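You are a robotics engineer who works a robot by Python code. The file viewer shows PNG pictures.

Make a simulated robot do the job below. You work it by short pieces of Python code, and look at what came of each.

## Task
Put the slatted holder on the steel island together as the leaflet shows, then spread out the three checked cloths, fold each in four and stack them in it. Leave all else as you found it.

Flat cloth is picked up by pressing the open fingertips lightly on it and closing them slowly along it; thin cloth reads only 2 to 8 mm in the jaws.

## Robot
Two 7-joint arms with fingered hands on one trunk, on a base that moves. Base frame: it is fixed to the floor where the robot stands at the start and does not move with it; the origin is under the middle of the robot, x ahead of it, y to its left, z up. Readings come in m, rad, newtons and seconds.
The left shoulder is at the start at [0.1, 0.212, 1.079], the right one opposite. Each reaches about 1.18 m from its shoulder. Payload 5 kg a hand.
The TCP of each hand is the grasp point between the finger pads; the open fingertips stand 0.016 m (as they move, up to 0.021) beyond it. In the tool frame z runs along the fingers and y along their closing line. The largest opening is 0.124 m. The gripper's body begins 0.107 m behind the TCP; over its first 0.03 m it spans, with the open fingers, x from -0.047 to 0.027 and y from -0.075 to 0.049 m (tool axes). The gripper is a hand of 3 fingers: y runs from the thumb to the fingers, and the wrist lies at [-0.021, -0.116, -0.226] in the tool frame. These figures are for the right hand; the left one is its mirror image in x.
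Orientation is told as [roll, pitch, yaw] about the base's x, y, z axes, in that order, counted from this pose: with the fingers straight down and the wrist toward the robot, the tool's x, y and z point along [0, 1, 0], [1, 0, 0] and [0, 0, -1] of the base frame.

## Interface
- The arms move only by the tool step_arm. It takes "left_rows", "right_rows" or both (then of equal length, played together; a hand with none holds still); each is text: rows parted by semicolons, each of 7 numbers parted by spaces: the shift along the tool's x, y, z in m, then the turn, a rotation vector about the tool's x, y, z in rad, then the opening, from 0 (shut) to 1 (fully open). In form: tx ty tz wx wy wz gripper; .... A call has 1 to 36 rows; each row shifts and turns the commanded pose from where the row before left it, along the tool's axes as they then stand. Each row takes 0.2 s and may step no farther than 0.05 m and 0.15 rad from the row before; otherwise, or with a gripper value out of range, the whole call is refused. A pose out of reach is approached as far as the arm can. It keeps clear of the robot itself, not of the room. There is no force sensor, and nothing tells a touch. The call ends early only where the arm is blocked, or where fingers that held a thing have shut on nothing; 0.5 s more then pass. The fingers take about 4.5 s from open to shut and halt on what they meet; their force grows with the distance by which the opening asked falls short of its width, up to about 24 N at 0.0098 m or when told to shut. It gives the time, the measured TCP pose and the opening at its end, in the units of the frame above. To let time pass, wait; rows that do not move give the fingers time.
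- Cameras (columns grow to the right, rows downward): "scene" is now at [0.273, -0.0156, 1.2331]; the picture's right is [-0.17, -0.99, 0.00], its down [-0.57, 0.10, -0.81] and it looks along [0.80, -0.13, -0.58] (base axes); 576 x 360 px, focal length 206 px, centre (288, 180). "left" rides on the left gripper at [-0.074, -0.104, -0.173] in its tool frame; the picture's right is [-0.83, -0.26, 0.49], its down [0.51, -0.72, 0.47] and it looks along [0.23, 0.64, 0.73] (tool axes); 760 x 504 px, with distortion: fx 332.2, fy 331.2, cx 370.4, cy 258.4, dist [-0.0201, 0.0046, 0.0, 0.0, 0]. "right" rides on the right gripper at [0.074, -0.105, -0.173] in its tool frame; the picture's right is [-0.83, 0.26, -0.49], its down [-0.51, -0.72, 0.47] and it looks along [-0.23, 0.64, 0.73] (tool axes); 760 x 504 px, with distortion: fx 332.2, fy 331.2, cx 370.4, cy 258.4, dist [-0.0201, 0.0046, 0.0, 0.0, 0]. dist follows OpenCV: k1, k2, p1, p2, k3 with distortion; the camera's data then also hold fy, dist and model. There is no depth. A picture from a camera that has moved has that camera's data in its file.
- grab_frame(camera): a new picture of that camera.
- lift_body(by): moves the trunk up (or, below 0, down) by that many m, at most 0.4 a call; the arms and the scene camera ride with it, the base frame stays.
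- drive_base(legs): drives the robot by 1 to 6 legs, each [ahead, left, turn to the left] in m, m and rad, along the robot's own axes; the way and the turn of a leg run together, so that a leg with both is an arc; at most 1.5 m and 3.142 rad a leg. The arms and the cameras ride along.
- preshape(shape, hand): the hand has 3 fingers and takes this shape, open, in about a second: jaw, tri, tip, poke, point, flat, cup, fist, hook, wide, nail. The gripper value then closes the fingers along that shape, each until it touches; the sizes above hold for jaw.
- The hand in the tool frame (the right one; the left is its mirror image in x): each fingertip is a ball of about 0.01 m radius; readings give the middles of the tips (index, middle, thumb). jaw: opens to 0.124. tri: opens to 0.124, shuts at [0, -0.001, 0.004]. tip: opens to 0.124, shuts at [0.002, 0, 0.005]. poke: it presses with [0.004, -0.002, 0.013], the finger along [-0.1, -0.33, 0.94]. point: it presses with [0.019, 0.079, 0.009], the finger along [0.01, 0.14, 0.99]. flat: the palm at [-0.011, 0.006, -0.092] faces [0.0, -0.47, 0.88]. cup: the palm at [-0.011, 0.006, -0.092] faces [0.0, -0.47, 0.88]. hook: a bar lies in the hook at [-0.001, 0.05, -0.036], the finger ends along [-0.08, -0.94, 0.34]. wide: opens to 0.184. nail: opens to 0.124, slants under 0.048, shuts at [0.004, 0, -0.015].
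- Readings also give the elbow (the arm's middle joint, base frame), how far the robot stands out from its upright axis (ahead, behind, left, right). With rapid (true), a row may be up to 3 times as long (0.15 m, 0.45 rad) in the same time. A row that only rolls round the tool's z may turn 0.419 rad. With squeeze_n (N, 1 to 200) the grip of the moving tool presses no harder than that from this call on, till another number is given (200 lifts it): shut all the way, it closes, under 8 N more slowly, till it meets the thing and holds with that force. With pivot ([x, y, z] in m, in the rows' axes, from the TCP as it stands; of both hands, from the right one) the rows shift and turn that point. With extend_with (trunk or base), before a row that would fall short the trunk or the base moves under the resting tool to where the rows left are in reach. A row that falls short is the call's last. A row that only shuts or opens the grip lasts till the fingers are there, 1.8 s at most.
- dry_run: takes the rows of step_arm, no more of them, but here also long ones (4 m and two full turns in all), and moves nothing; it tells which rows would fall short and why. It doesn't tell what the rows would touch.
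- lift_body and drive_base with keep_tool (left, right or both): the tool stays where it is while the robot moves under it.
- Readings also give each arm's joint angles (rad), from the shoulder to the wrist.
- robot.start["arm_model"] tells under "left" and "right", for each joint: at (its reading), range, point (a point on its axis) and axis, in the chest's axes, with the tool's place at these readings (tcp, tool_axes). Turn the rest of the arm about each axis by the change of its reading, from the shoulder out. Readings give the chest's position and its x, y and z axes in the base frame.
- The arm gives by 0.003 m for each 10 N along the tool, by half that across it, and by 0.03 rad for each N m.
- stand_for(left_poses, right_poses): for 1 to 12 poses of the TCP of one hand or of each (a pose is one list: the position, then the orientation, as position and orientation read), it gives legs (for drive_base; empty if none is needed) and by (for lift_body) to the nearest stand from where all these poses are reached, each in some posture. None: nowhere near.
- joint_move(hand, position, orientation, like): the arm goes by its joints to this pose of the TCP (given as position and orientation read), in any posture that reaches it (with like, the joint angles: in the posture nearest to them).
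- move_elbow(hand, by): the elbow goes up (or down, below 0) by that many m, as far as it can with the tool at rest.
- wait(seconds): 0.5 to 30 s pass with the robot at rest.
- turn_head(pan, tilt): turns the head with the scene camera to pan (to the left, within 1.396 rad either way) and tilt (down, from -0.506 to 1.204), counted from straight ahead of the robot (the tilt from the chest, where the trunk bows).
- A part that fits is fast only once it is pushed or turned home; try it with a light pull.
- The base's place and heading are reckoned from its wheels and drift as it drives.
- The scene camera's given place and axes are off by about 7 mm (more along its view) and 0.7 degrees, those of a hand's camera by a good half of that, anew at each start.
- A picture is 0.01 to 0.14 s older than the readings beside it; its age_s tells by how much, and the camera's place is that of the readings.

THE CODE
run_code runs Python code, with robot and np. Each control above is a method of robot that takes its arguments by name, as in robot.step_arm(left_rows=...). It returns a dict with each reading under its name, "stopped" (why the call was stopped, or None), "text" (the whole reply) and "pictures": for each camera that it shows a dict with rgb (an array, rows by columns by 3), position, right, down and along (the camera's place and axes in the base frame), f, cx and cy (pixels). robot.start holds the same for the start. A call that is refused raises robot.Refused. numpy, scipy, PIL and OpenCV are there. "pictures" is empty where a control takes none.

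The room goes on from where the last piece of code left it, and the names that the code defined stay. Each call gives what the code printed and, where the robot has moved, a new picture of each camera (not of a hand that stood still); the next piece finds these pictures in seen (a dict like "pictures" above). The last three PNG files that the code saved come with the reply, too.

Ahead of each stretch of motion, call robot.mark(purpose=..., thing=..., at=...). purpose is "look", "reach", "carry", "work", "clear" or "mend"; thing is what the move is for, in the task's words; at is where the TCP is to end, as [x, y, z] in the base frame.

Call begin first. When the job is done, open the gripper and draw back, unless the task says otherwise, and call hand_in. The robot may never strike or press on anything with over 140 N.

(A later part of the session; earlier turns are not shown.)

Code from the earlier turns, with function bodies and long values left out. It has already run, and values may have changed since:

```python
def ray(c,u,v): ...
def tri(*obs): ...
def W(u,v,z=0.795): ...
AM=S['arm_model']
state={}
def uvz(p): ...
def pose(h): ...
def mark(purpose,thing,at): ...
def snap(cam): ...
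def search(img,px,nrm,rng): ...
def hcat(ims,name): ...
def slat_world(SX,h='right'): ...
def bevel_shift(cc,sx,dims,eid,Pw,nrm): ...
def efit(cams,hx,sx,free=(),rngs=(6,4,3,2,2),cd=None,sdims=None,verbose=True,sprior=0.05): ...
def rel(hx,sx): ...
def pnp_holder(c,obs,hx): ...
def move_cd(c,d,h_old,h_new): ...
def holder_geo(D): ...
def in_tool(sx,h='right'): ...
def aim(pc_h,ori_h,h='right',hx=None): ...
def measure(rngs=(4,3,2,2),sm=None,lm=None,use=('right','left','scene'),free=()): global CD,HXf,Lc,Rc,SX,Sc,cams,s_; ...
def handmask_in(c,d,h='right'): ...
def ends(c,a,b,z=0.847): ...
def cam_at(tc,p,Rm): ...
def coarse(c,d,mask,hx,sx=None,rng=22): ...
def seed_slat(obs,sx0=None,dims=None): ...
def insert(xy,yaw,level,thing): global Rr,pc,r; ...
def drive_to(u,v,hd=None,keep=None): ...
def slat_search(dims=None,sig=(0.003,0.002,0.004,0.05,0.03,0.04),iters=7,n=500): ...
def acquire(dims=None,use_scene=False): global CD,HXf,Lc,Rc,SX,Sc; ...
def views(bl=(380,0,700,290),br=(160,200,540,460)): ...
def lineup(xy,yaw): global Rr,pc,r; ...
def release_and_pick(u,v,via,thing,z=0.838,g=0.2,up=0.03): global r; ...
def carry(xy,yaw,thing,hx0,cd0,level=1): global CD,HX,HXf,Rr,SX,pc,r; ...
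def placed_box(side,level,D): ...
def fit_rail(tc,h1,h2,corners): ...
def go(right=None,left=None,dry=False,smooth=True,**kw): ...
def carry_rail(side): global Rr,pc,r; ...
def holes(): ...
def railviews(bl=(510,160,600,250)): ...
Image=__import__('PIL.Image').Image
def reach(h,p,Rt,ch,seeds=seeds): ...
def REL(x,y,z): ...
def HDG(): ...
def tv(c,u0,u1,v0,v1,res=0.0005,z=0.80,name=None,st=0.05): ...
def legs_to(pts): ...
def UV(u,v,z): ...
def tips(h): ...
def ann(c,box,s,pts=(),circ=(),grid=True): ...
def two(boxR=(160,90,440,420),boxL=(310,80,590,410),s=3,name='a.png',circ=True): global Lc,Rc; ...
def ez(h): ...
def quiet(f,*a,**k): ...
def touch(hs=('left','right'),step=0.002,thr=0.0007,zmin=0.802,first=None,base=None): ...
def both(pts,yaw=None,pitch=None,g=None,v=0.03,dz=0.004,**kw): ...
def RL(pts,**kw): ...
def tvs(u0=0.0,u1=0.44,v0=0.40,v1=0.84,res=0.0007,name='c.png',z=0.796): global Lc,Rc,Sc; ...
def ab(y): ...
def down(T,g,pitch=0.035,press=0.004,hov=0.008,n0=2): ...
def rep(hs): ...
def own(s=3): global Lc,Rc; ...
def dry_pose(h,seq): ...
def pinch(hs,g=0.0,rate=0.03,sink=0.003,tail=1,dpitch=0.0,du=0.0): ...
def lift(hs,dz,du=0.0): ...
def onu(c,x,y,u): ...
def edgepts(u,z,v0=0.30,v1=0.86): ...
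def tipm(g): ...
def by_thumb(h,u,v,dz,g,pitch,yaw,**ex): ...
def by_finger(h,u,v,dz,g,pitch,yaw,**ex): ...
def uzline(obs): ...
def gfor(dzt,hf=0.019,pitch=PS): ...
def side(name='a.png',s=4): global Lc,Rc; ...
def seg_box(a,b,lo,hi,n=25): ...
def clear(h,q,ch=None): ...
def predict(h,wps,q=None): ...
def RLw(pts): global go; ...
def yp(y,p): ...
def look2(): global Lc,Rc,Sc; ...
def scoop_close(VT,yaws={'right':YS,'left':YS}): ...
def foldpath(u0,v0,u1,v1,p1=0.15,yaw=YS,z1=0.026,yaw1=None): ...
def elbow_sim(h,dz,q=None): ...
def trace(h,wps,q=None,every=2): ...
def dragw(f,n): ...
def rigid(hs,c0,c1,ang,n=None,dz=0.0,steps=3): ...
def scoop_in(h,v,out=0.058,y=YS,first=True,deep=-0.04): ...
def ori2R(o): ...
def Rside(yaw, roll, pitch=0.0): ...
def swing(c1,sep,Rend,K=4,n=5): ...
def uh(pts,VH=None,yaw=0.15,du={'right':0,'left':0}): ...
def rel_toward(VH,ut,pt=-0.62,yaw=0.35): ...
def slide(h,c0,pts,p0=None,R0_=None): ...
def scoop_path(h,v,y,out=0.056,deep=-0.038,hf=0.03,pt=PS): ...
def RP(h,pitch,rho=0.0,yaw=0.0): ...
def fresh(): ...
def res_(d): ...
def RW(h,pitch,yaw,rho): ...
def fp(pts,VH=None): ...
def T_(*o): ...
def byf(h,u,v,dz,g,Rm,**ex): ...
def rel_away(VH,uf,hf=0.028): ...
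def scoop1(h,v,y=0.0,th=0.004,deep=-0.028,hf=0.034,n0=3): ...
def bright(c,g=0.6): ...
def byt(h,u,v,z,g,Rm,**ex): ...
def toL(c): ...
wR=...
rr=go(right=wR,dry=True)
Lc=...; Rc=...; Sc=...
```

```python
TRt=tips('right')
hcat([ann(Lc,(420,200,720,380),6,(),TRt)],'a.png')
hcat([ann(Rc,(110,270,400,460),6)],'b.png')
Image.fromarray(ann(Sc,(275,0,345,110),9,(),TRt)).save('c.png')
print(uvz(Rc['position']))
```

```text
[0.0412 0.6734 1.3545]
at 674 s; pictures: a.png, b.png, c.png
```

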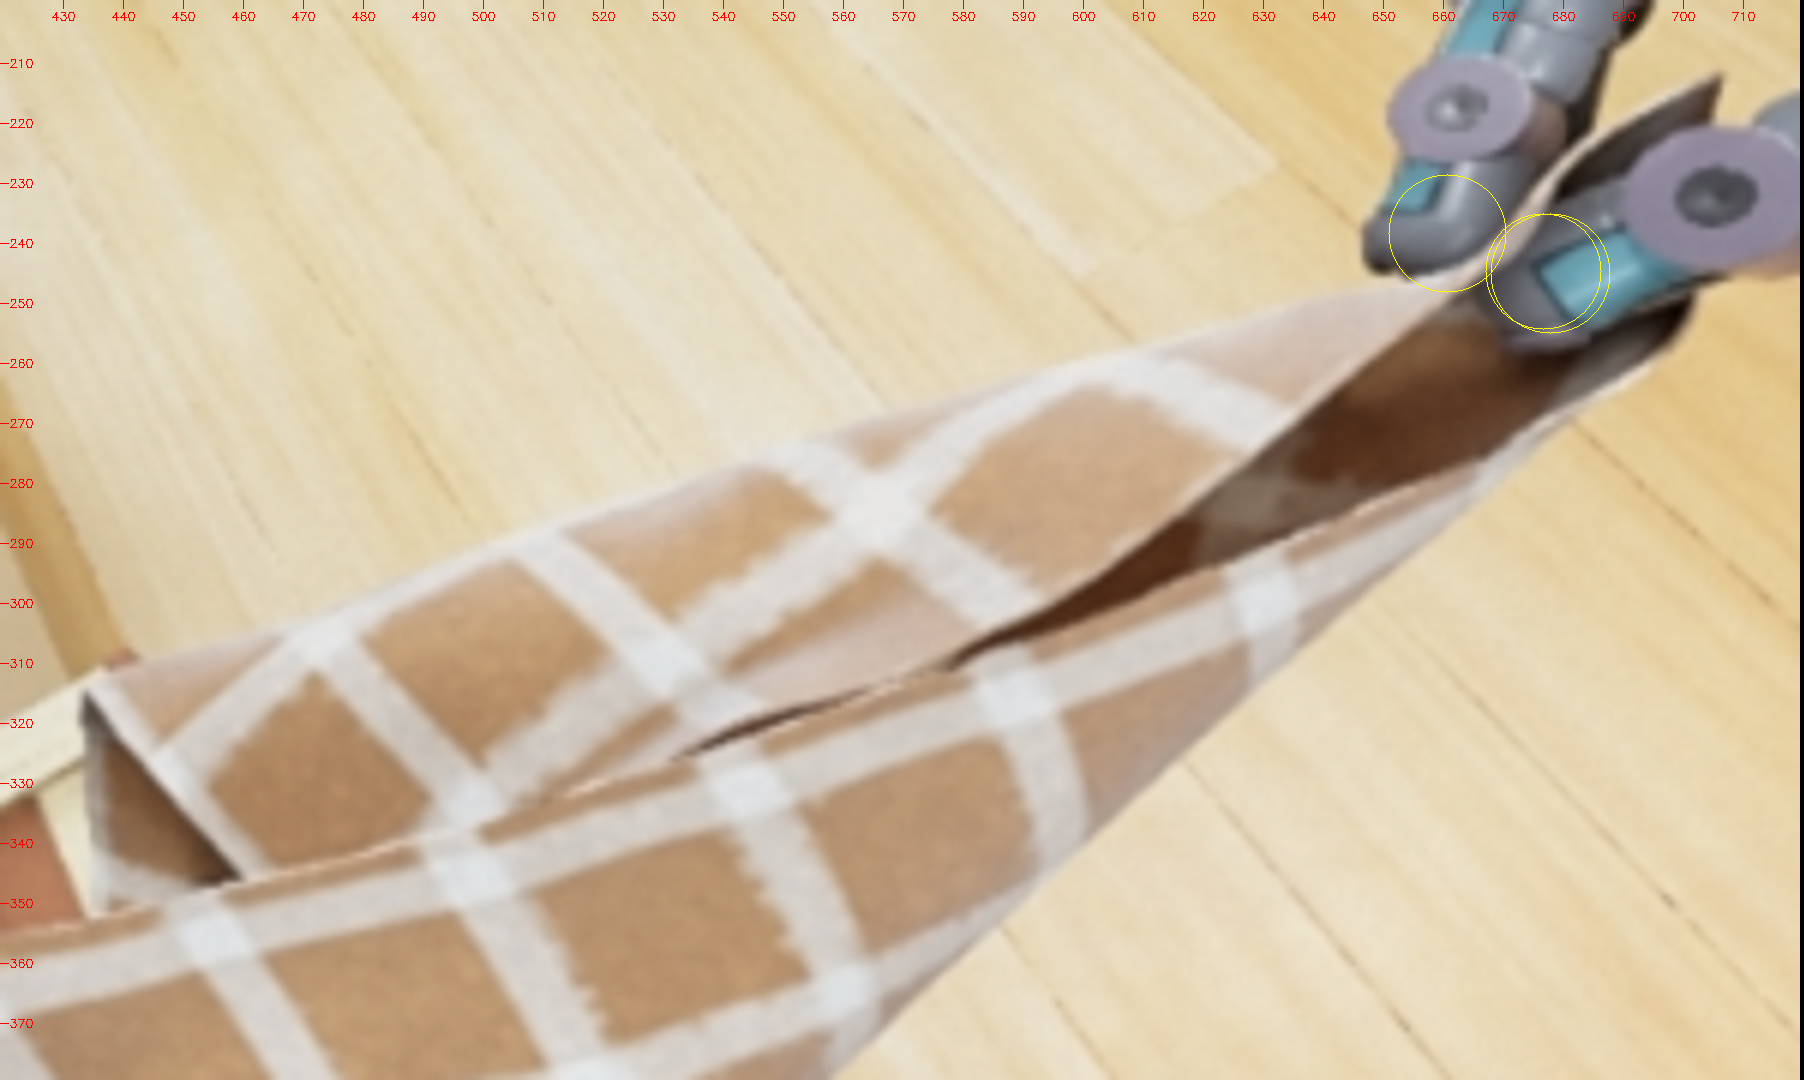

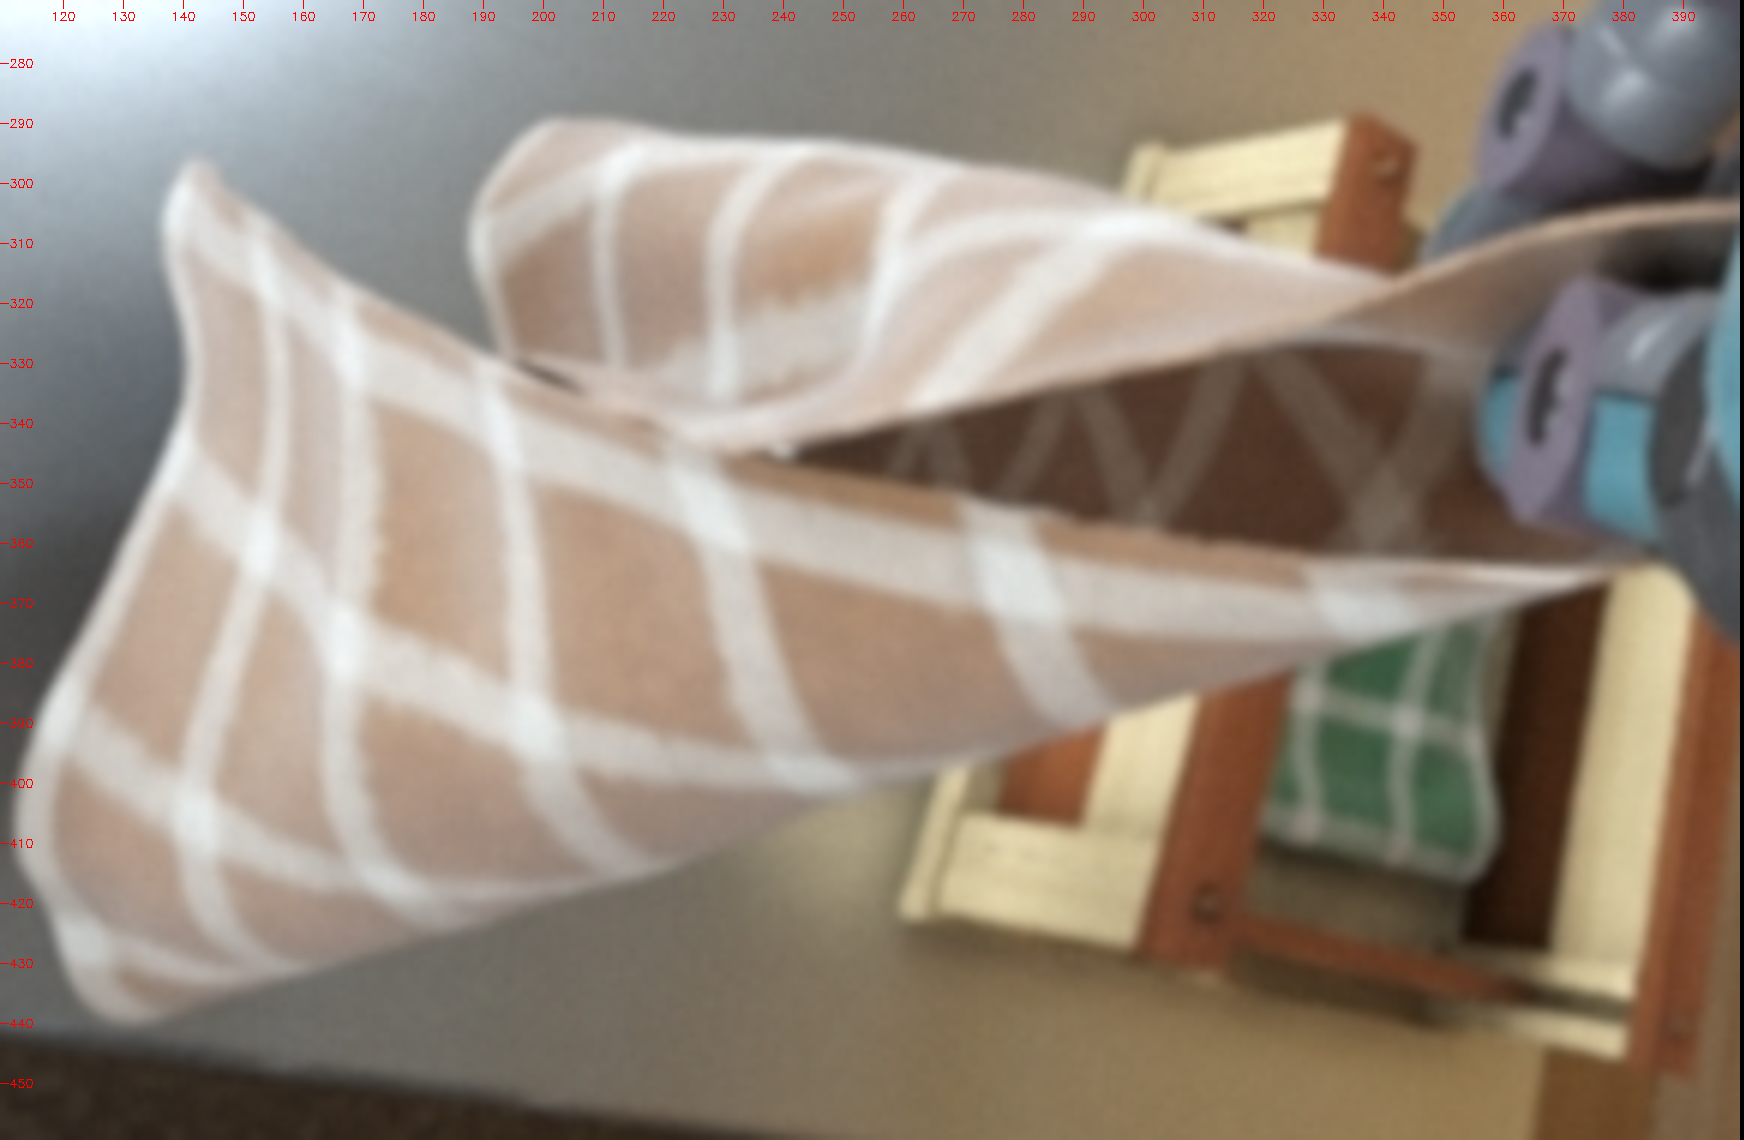

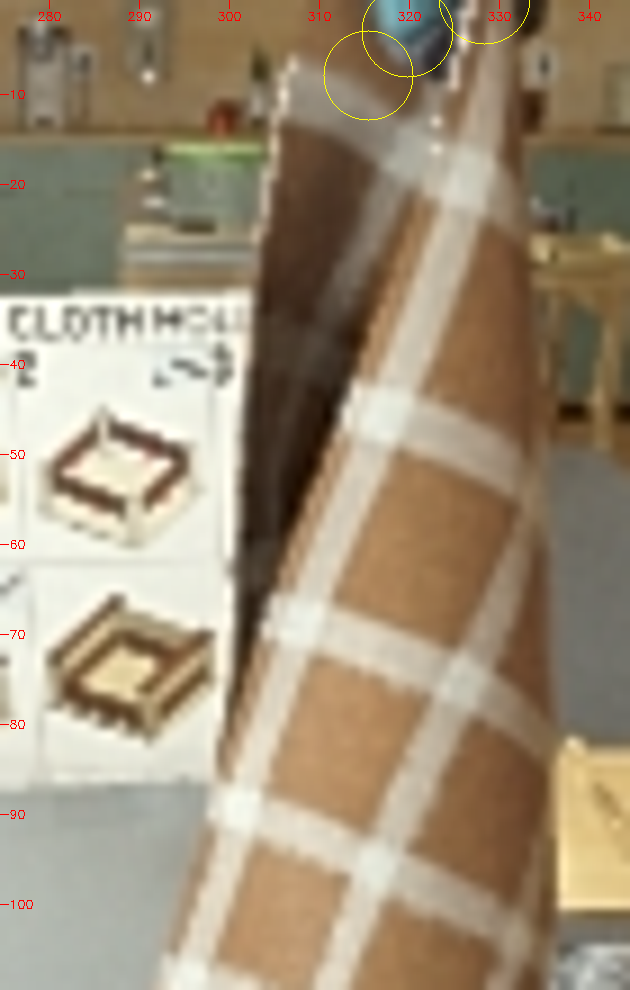

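```python
RcL=toL(Rc)
for k,a,b in (('hem.10',(629,273),(264,338)),('hem.145',(590,302),(238,345)),('hem.19',(545,320),(213,337)),('x .10',(603,263),(298,307)),('x .145',(566,284),(255,322)),('x .19',(531,309),(230,329)),('x .234',(498,333),(212,333)),('s2 .234',(473,308),(211,298)),('s2 hem',(449,328),(190,310)),('bend',(434,314),(203,290)),
              ('re2',(628,292),(275,353)),('re3',(586,309),(223,343)),('re4',(540,325),(191,331)),('re5',(494,338),(167,320)),('re6',(452,349),(152,306)),('FR',(409,358),(143,297)),('r2 4',(561,365),(200,390)),('r2 5',(517,383),(167,376))):
    print(k,T_((Lc,*a),(RcL,*b)))
for a,b in (((628,292),(314,44)),((586,309),(304,68)),((540,325),(298,88)),((409,358),(285,137))): print('S',T_((Lc,*a),(Sc,*b)))
```

```text
hem.10 (array([0.0924, 0.5578, 1.1604]), [0.0027, 0.0027])
hem.145 (array([0.0894, 0.5513, 1.1183]), [0.0041, 0.0041])
hem.19 (array([0.096 , 0.552 , 1.0738]), [0.0054, 0.0054])
x .10 (array([0.124 , 0.5349, 1.155 ]), [0.0043, 0.0043])
x .145 (array([0.1163, 0.5426, 1.1122]), [0.0001, 0.0001])
x .19 (array([0.1134, 0.539 , 1.068 ]), [0.0008, 0.0008])
x .234 (array([0.1121, 0.5328, 1.0224]), [0.0028, 0.0028])
s2 .234 (array([0.1475, 0.5453, 1.0135]), [0.0017, 0.0017])
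s2 hem (array([0.1384, 0.547 , 0.9761]), [0.0002, 0.0002])
bend (array([0.1688, 0.5396, 0.964 ]), [0.0002, 0.0002])
re2 (array([0.0856, 0.5396, 1.1519]), [0.0051, 0.0051])
re3 (array([0.0858, 0.5589, 1.1109]), [0.0068, 0.0068])
re4 (array([0.0922, 0.5678, 1.0677]), [0.0088, 0.0088])
re5 (array([0.1014, 0.5749, 1.0227]), [0.0098, 0.0098])
re6 (array([0.1145, 0.5796, 0.9782]), [0.013, 0.013])
FR (array([0.131 , 0.579 , 0.9257]), [0.0135, 0.0135])
r2 4 (array([0.0545, 0.5387, 1.0608]), [0.0059, 0.0059])
r2 5 (array([0.0578, 0.5515, 1.0159]), [0.0091, 0.0091])
S (array([0.0843, 0.5264, 1.1543]), [0.0003, 0.0003])
S (array([0.0828, 0.545 , 1.1109]), [0.0007, 0.0007])
S (array([0.0867, 0.5566, 1.0669]), [0.0001, 0.0001])
S (array([0.1109, 0.5884, 0.9271]), [0.0032, 0.0032])
at 674 s; pictures: none, as the robot has not moved
```

```python
Rc,Lc,Sc=snap('right'),snap('left'),snap('scene')
hcat([ann(Lc,(390,200,720,440),5,(),TRt)],'a.png')
hcat([ann(Rc,(110,270,400,460),6)],'b.png')
Image.fromarray(ann(Sc,(275,0,345,170),6,(),TRt)).save('c.png')
```

```text
at 678 s; pictures: a.png, b.png, c.png
```

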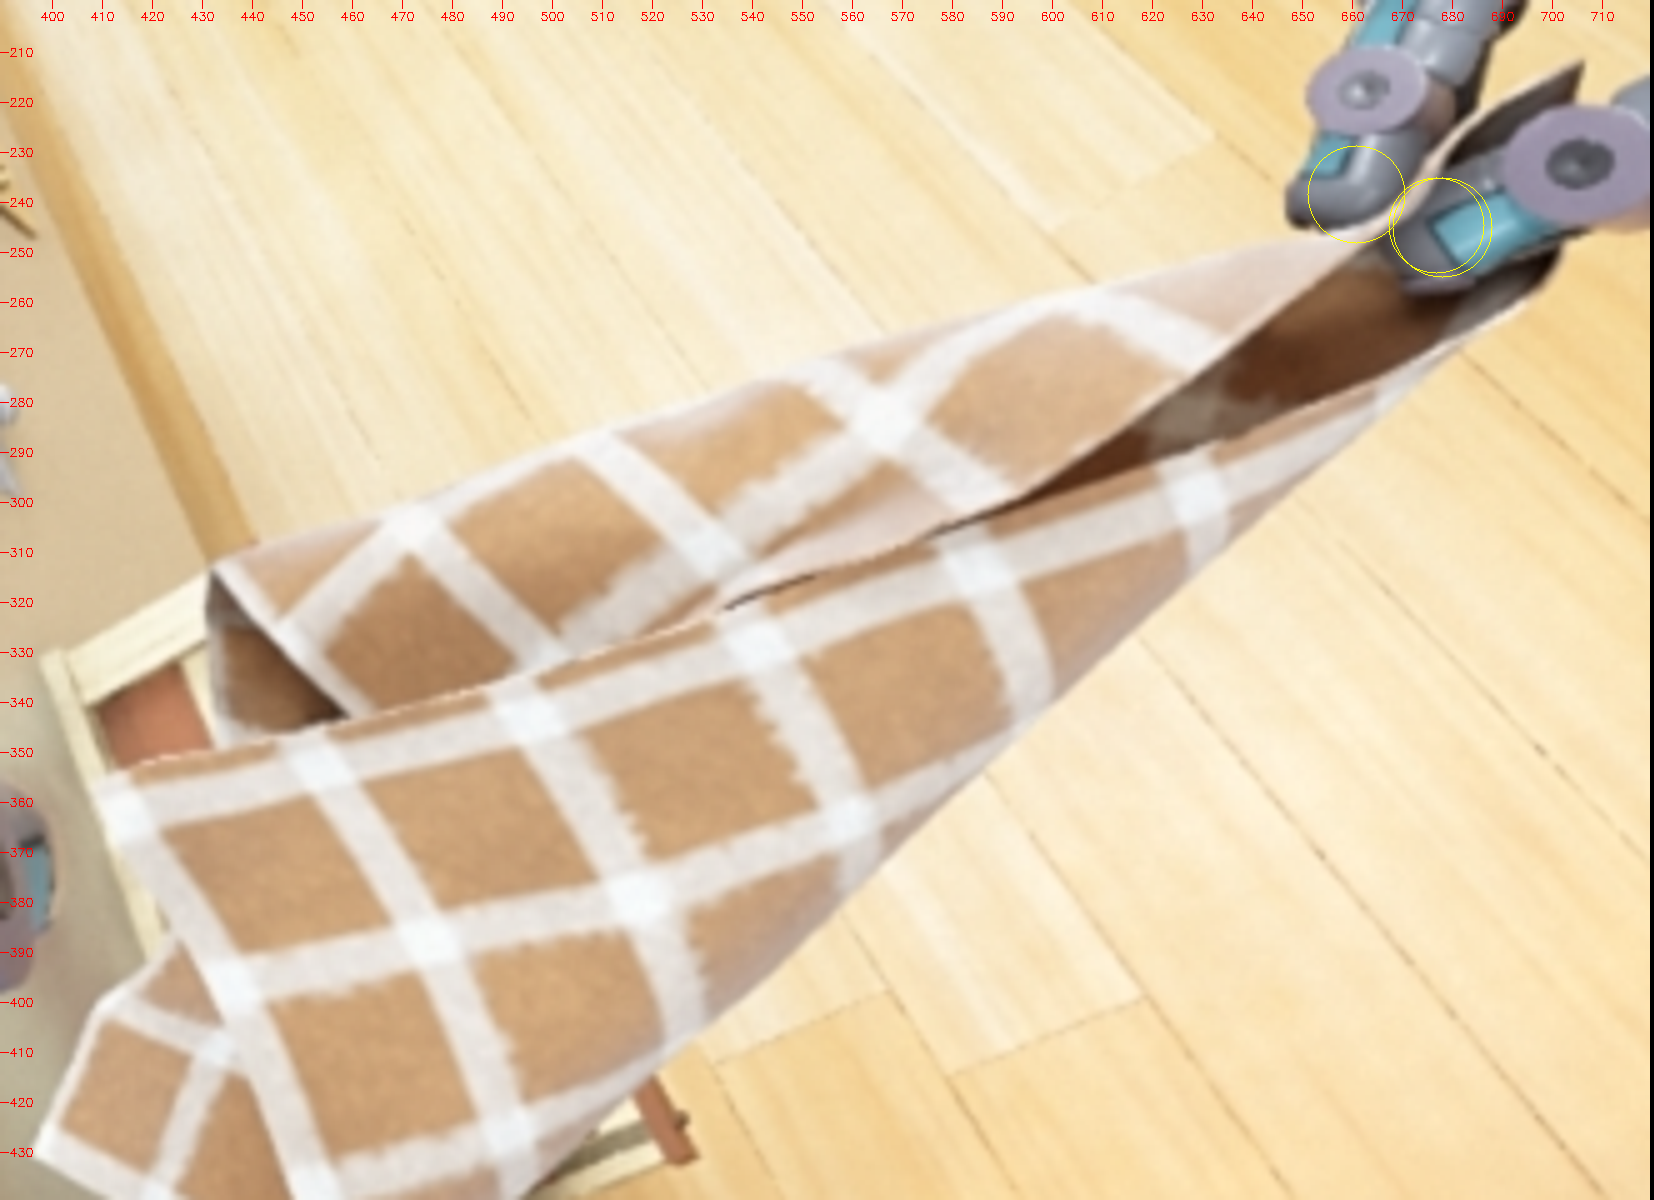

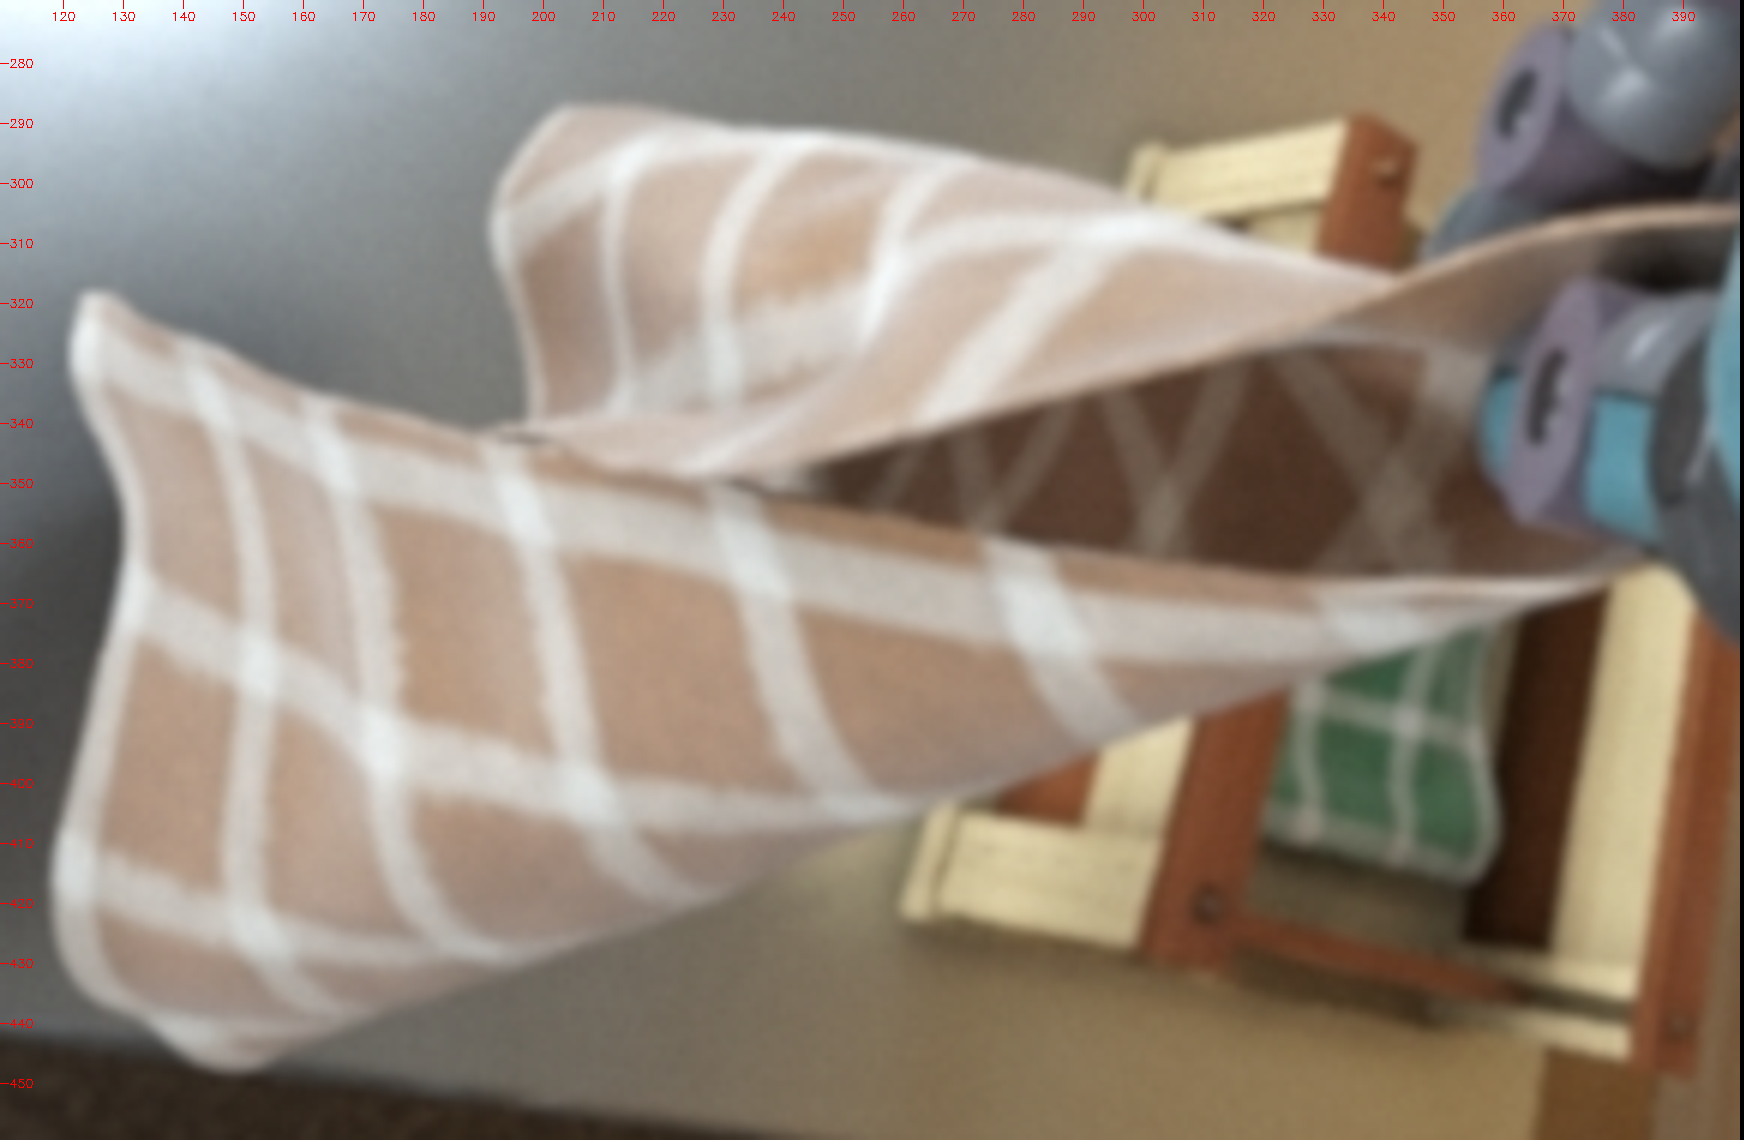

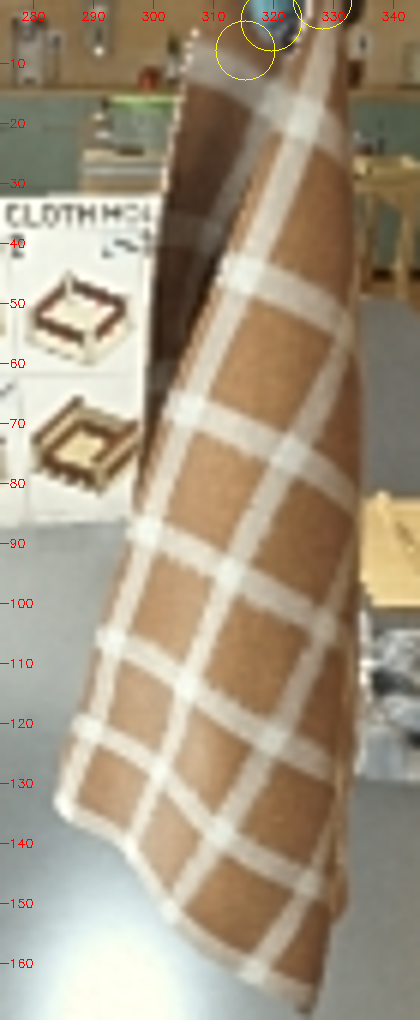

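```python
RZ=Rside(0.95,-1.45)
def lt(u,v,z,g,Rm=None,**ex): return byt('left',u,v,z,g,RZ if Rm is None else Rm,**ex)
wL=[dict(p=W(0.05,0.69,1.09),R=Rside(0.5,-1.45),g=0.3,n=5),lt(0.052,0.562,1.16,0.3,n=6)]
wZ=[lt(0.10,0.533,1.16,0.3,n=4),lt(0.098,0.531,1.007,0.3,n=10)]
rr=go(left=wL+wZ,dry=True); predict('left',wL+wZ)
if 'every row' in rr['text']:
    mark('reach','brown cloth',W(0.101,0.541,1.007))
    quiet(go,left=wL); rep(['left'])
    Rc,Lc,Sc=snap('right'),snap('left'),snap('scene')
    TLt=tips('left')
    hcat([ann(Lc,(280,200,640,504),3,(),TLt),ann(toL(Rc),(110,220,420,504),3,(),TLt)],'a.png')
    Image.fromarray(ann(Sc,(240,0,360,170),6,(),TLt)).save('c.png')
```

```text
25 every row is in reach
left pred clear holder/table [0.286 0.112] end elbow [-0.2306  0.9872  0.8315] q [ 1.5623  0.4878 -1.0271  2.165  -0.2547 -1.5081  2.6034] e 0.0000
left uvz [0.0661 0.5866 1.1607] ez 0.0003 open 0.0381 [[-0.0085, 0.029, 0.0051], [0.0158, 0.0285, 0.0045], [-0.0006, -0.0288, 0.0034]] [-0.0045 -0.     -0.0046]
at 683 s; pictures: scene, left, c.png
```

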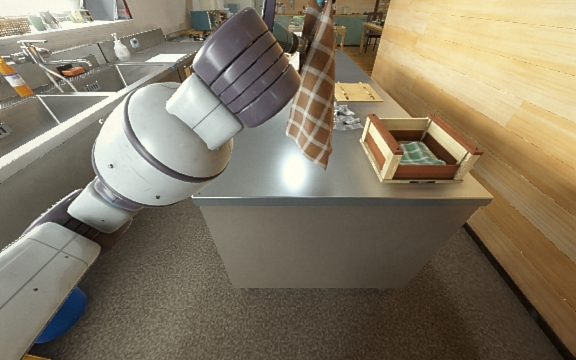

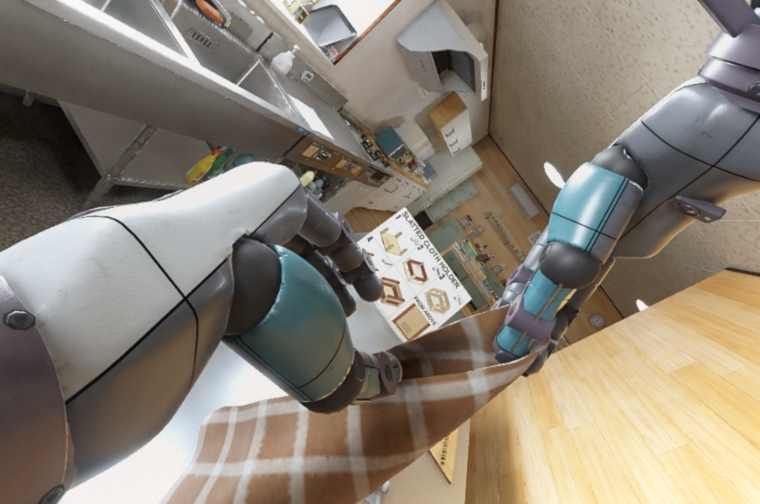

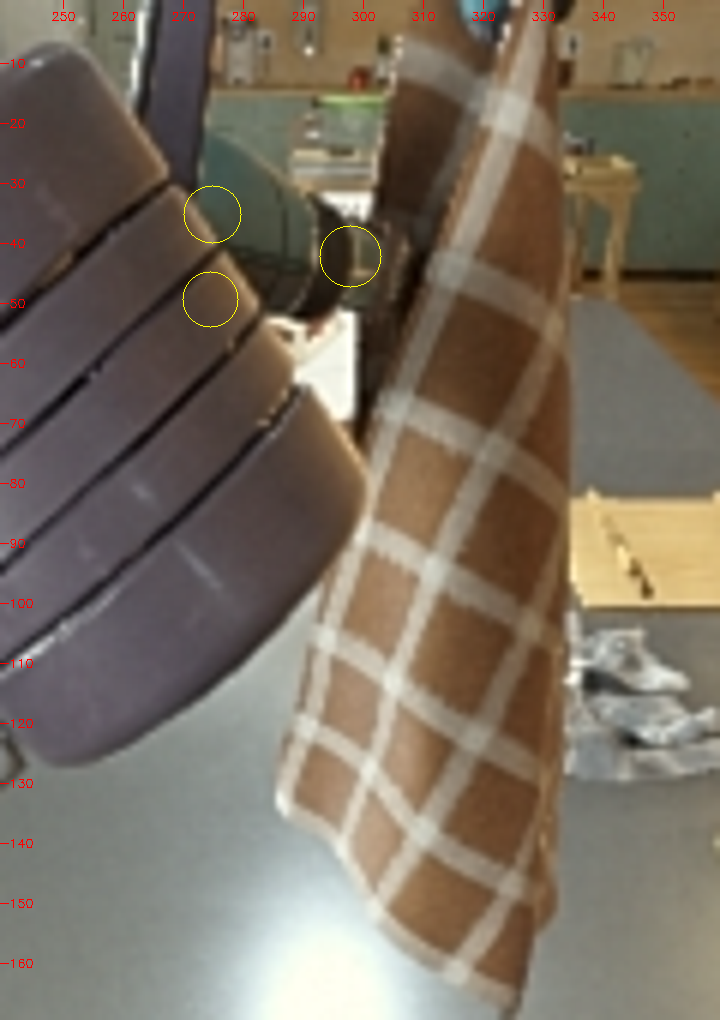

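```python
Rc,Lc,Sc=snap('right'),snap('left'),snap('scene')
cand=[W(0.09,0.544,1.16),W(0.106,0.536,1.16)]
Image.fromarray(ann(Lc,(300,240,580,460),5,(),[TLt[2]]+cand)).save('d.png')
Image.fromarray(ann(toL(Rc),(110,220,420,504),4,(),list(TLt)+cand)).save('e.png')
```

```text
at 685 s; pictures: d.png, e.png
```

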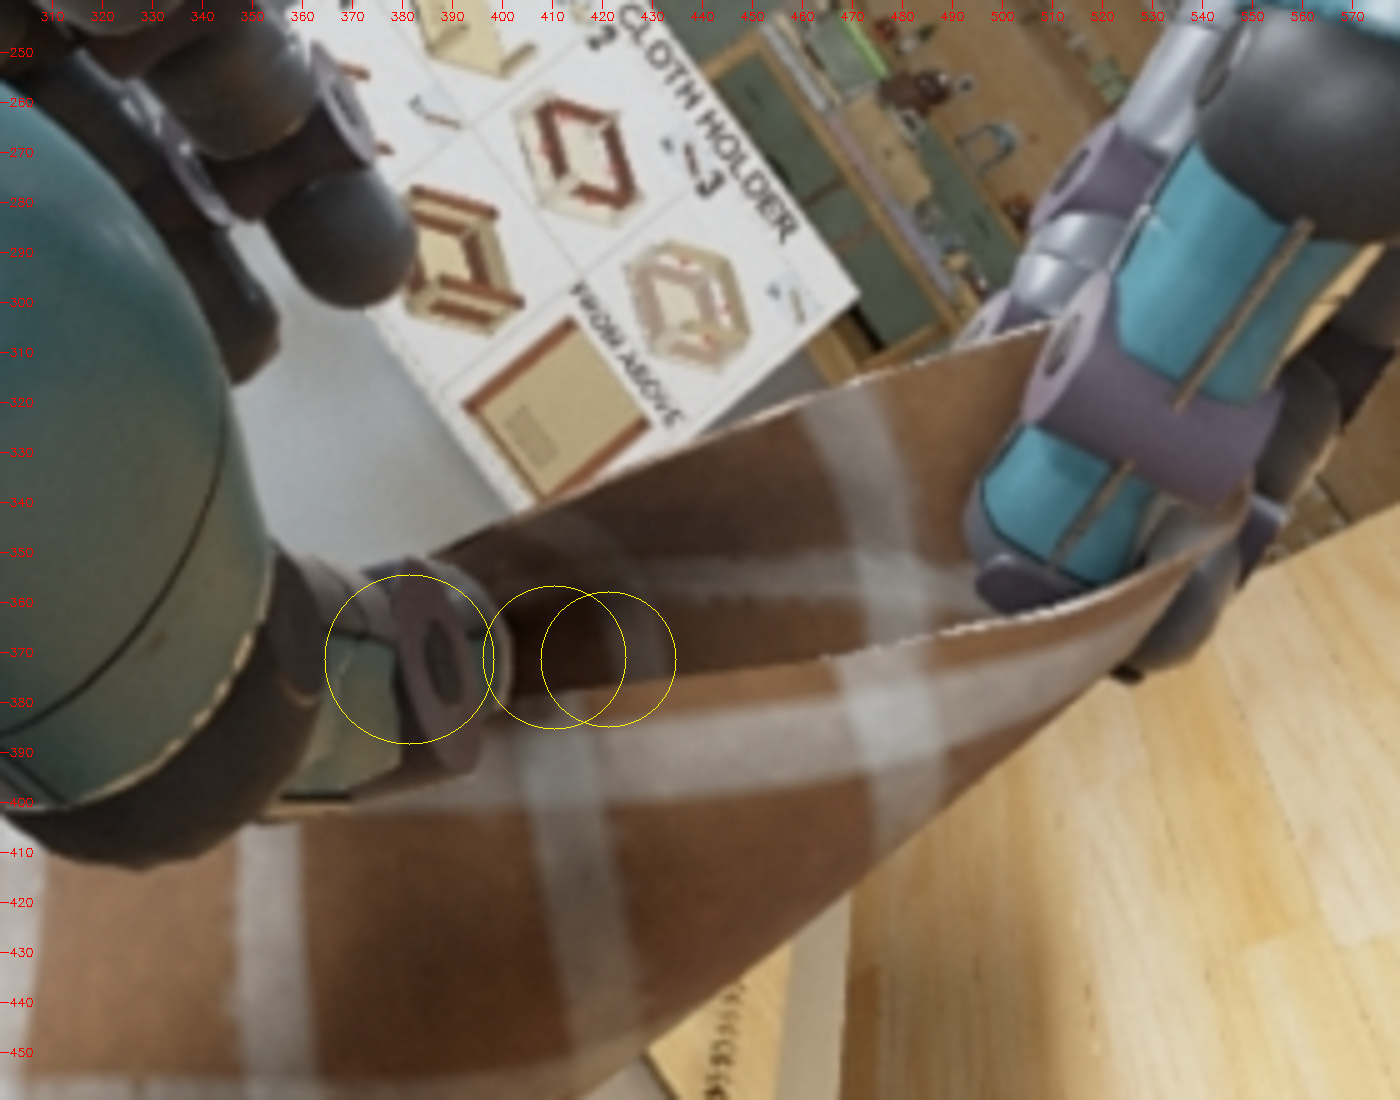

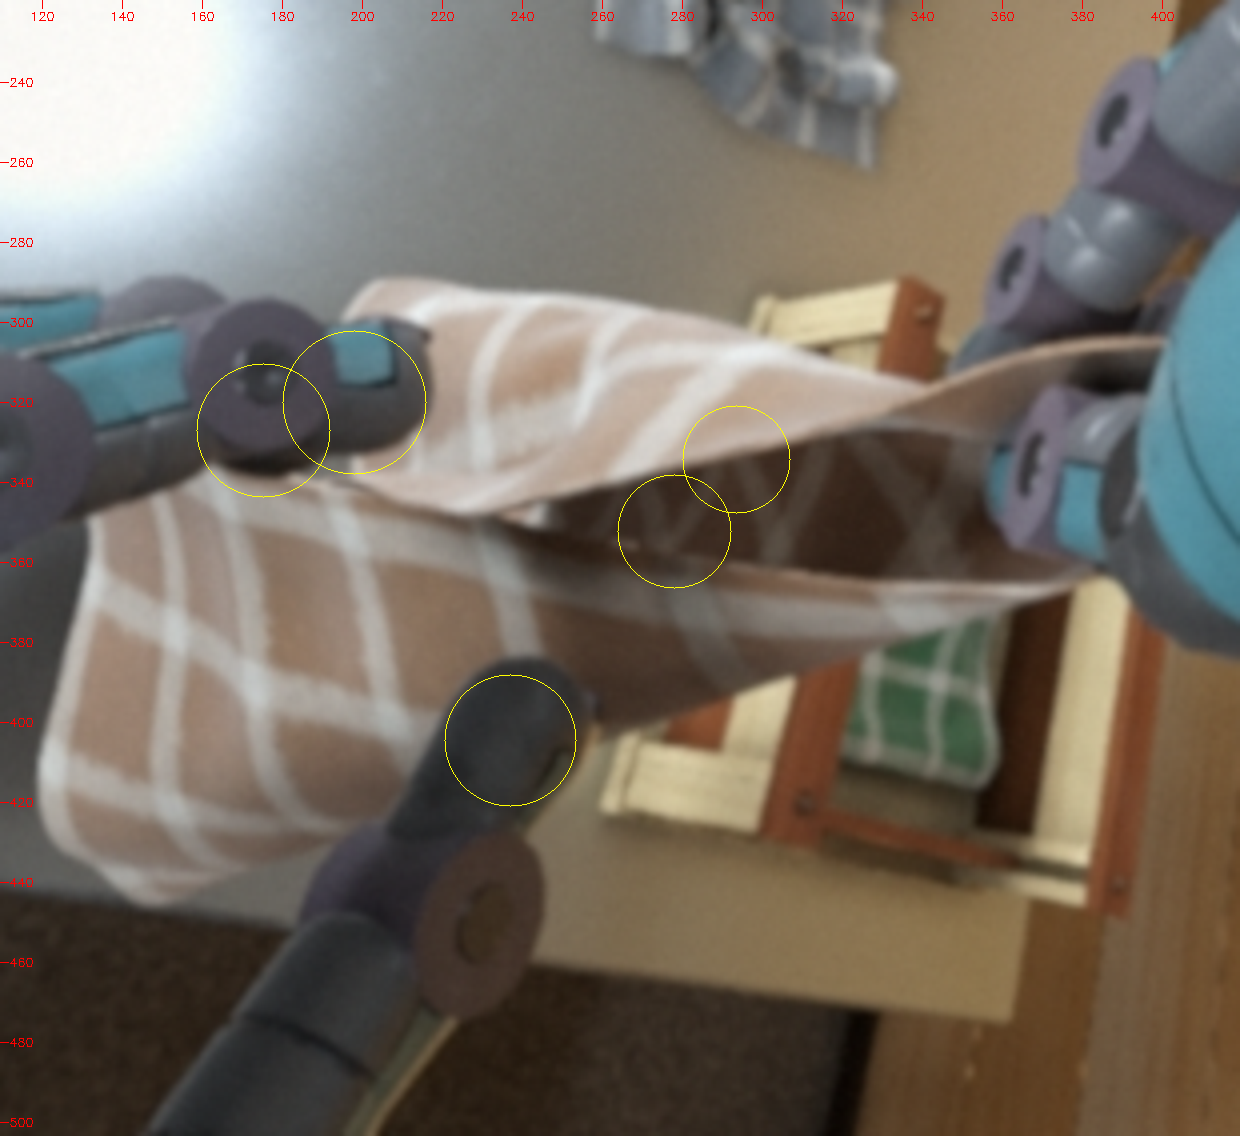

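```python
wZ=[lt(0.088,0.547,1.166,0.3,n=3),lt(0.106,0.538,1.162,0.3,n=2),lt(0.108,0.537,1.13,0.3,n=3),lt(0.104,0.536,1.05,0.3,n=5),lt(0.103,0.536,1.008,0.3,n=4)]
quiet(go,left=wZ); rep(['left'])
Rc,Lc,Sc=snap('right'),snap('left'),snap('scene'); TLt=tips('left')
Image.fromarray(ann(Lc,(280,200,640,504),4,(),TLt)).save('d.png')
Image.fromarray(ann(toL(Rc),(80,220,400,504),4,(),list(TLt))).save('e.png')
```

```text
left uvz [0.1173 0.5618 1.0082] ez -0.0002 open 0.0381 [[-0.0085, 0.029, 0.0051], [0.0158, 0.0285, 0.0045], [-0.0006, -0.0288, 0.0034]] [-0.0017 -0.     -0.0022]
at 689 s; pictures: scene, left, d.png, e.png
```

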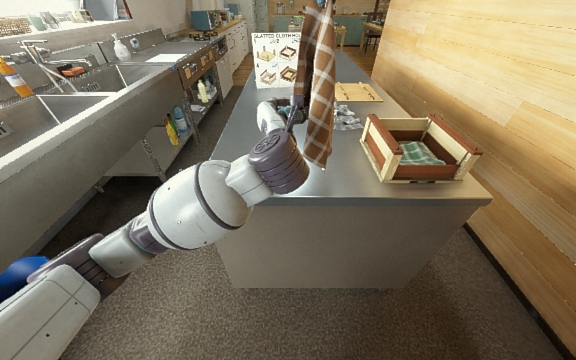

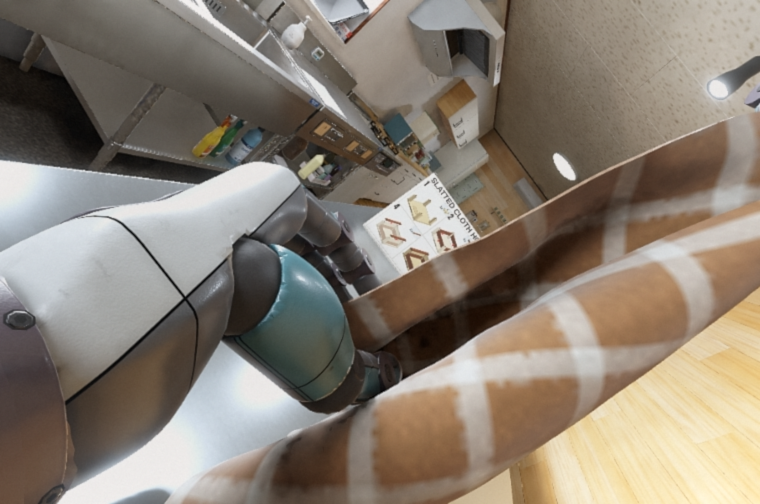

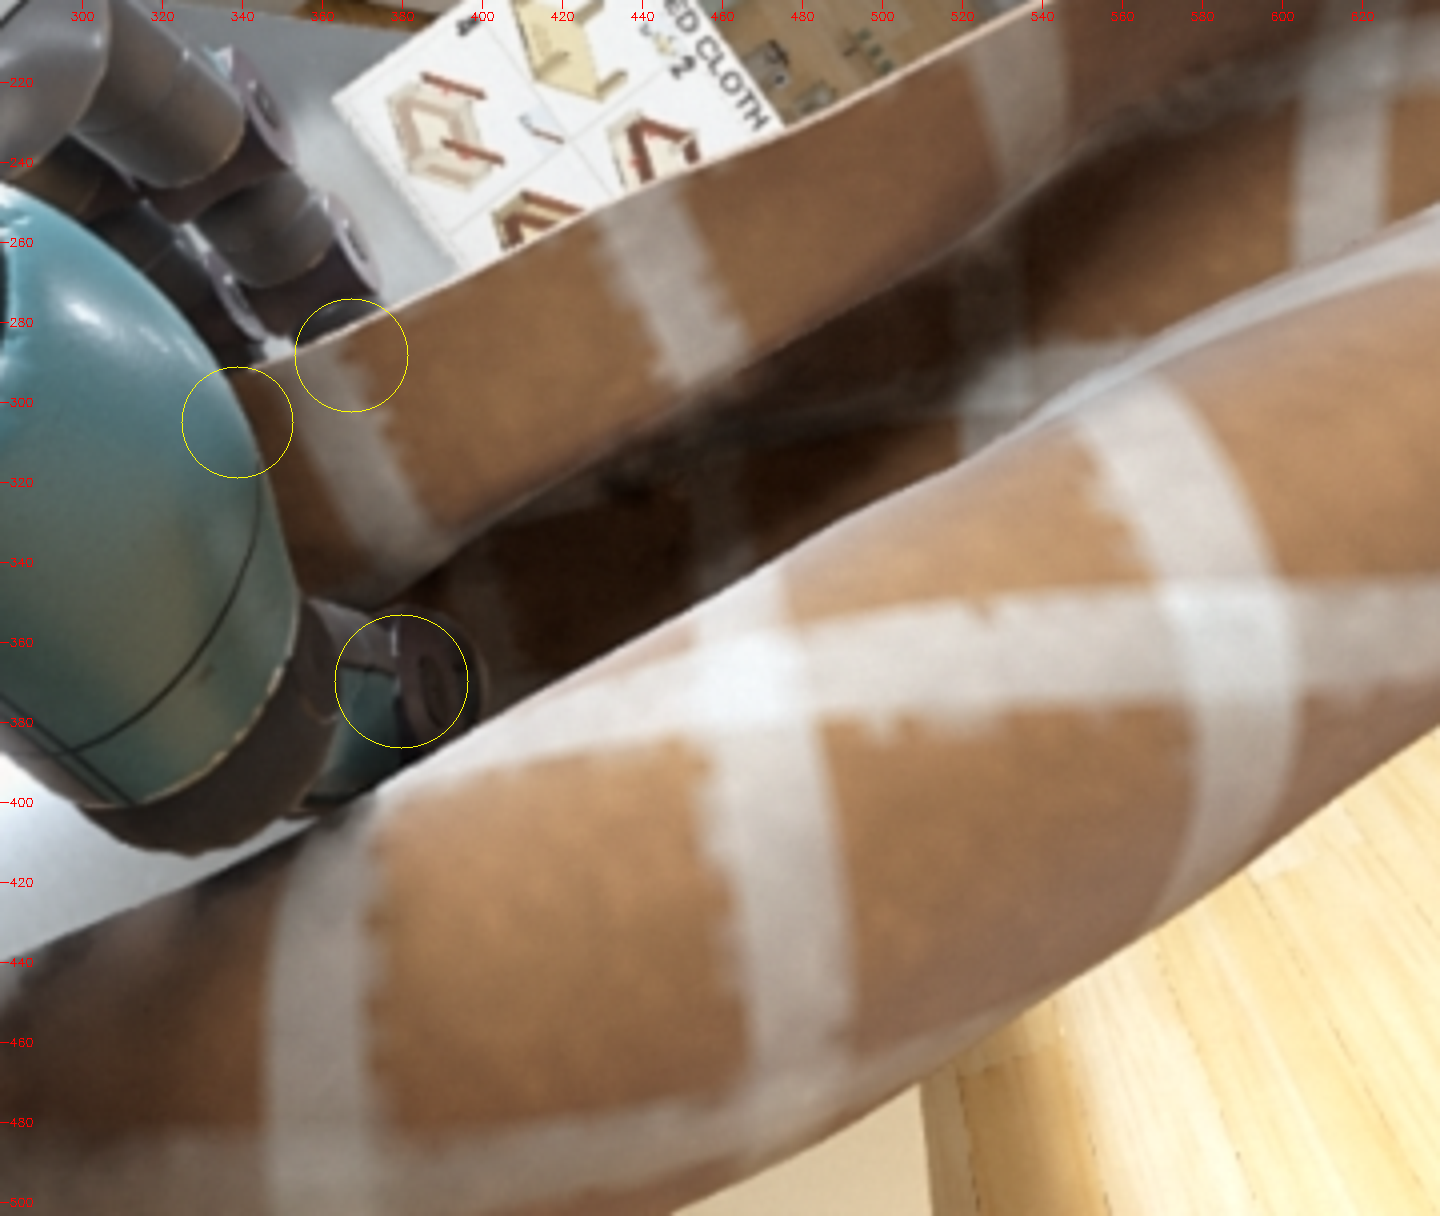

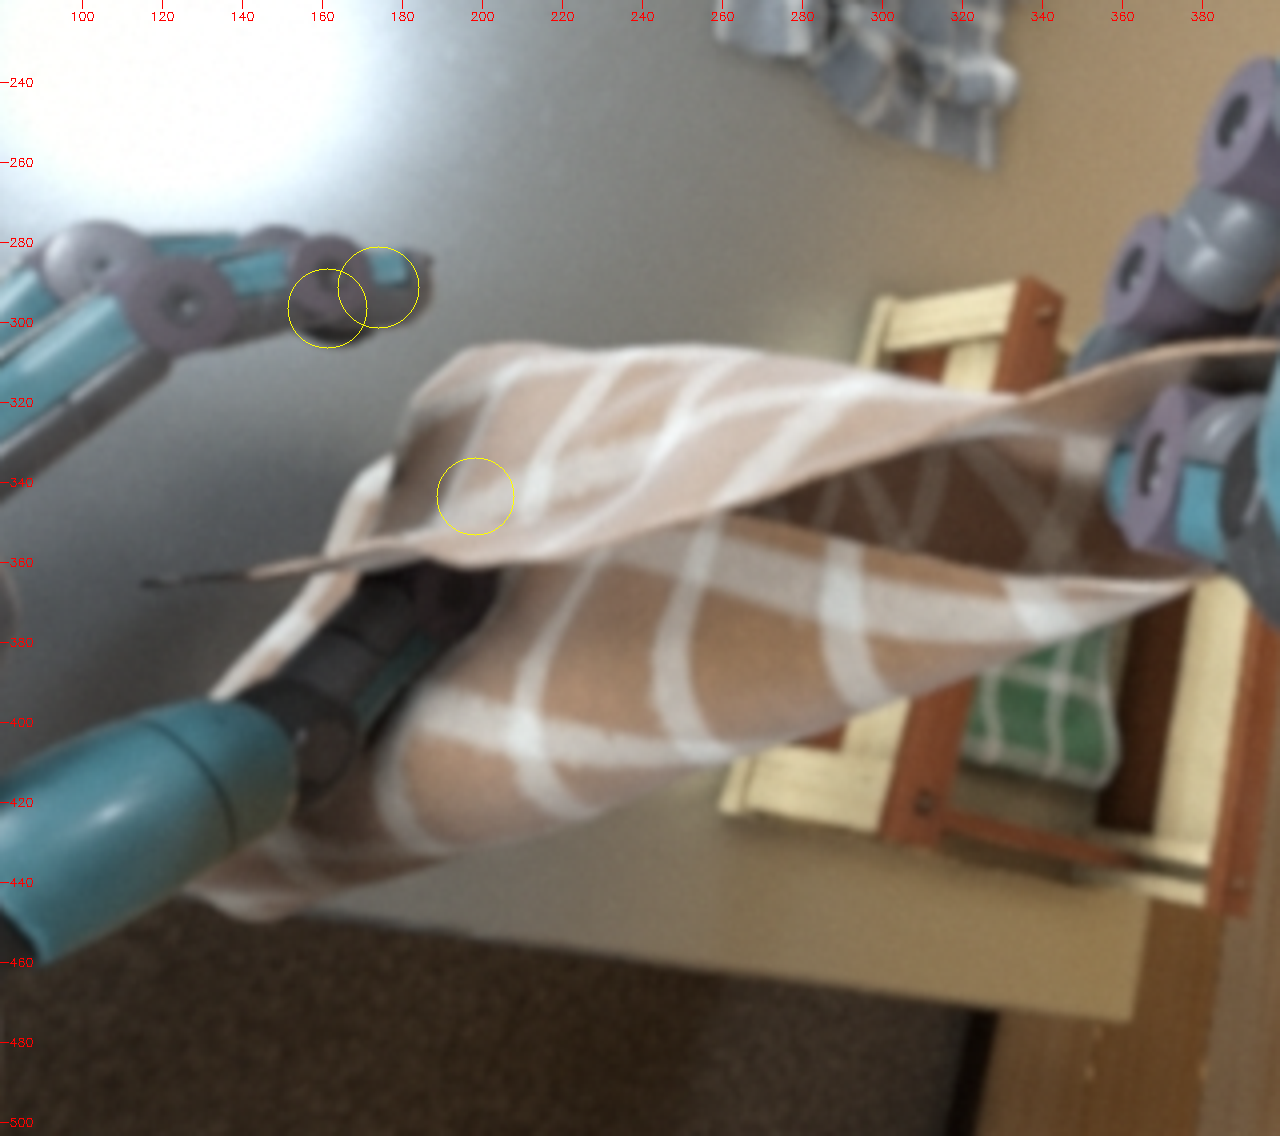

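```python
Rc,Lc=snap('right'),snap('left'); RcL=toL(Rc)
def line_int(c1,px,c2,pa,pb):
    """point on ray (c1,px) that lies on the image line pa-pb of c2"""
    o,d=ray(c1,*px); o2,da=ray(c2,*pa); _,db=ray(c2,*pb); n=np.cross(da,db); return o+d*((o2-o)@n)/(d@n)
hcat([ann(Lc,(300,200,560,400),4),ann(RcL,(90,270,310,470),4)],'d.png')
pL,RL_=pose('left')
for nm,P in (('NL',line_int(RcL,(115,365),Lc,(440,248),(345,291))),('s234',line_int(Lc,(362,285),RcL,(115,365),(200,357))),('s19',line_int(Lc,(440,248),RcL,(160,358),(215,359))),('s145',line_int(Lc,(530,205),RcL,(215,359),(262,347)))):
    print(nm,uvz(P),'tool',((P-pL)@RL_).round(4))
for a,b in (((385,338),(192,347)),((457,296),(213,345))): 
    P,e=tri((Lc,*a),(RcL,*b)); print(uvz(P),e,((P-pL)@RL_).round(4))
```

```text
NL [0.0655 0.5907 0.9929] tool [ 0.0223 -0.0065 -0.0567]
s234 [0.0715 0.5812 1.0423] tool [-0.028  -0.0108 -0.0523]
s19 [0.0763 0.5749 1.0823] tool [-0.0686 -0.0133 -0.0496]
s145 [0.0775 0.5685 1.1231] tool [-0.1096 -0.0178 -0.0499]
[0.0953 0.5498 1.027 ] [0.0016, 0.0016] [-0.0173 -0.0225 -0.0132]
[0.0955 0.5503 1.0726] [0.0, 0.0] [-0.0626 -0.0222 -0.0188]
at 691 s; pictures: d.png
```

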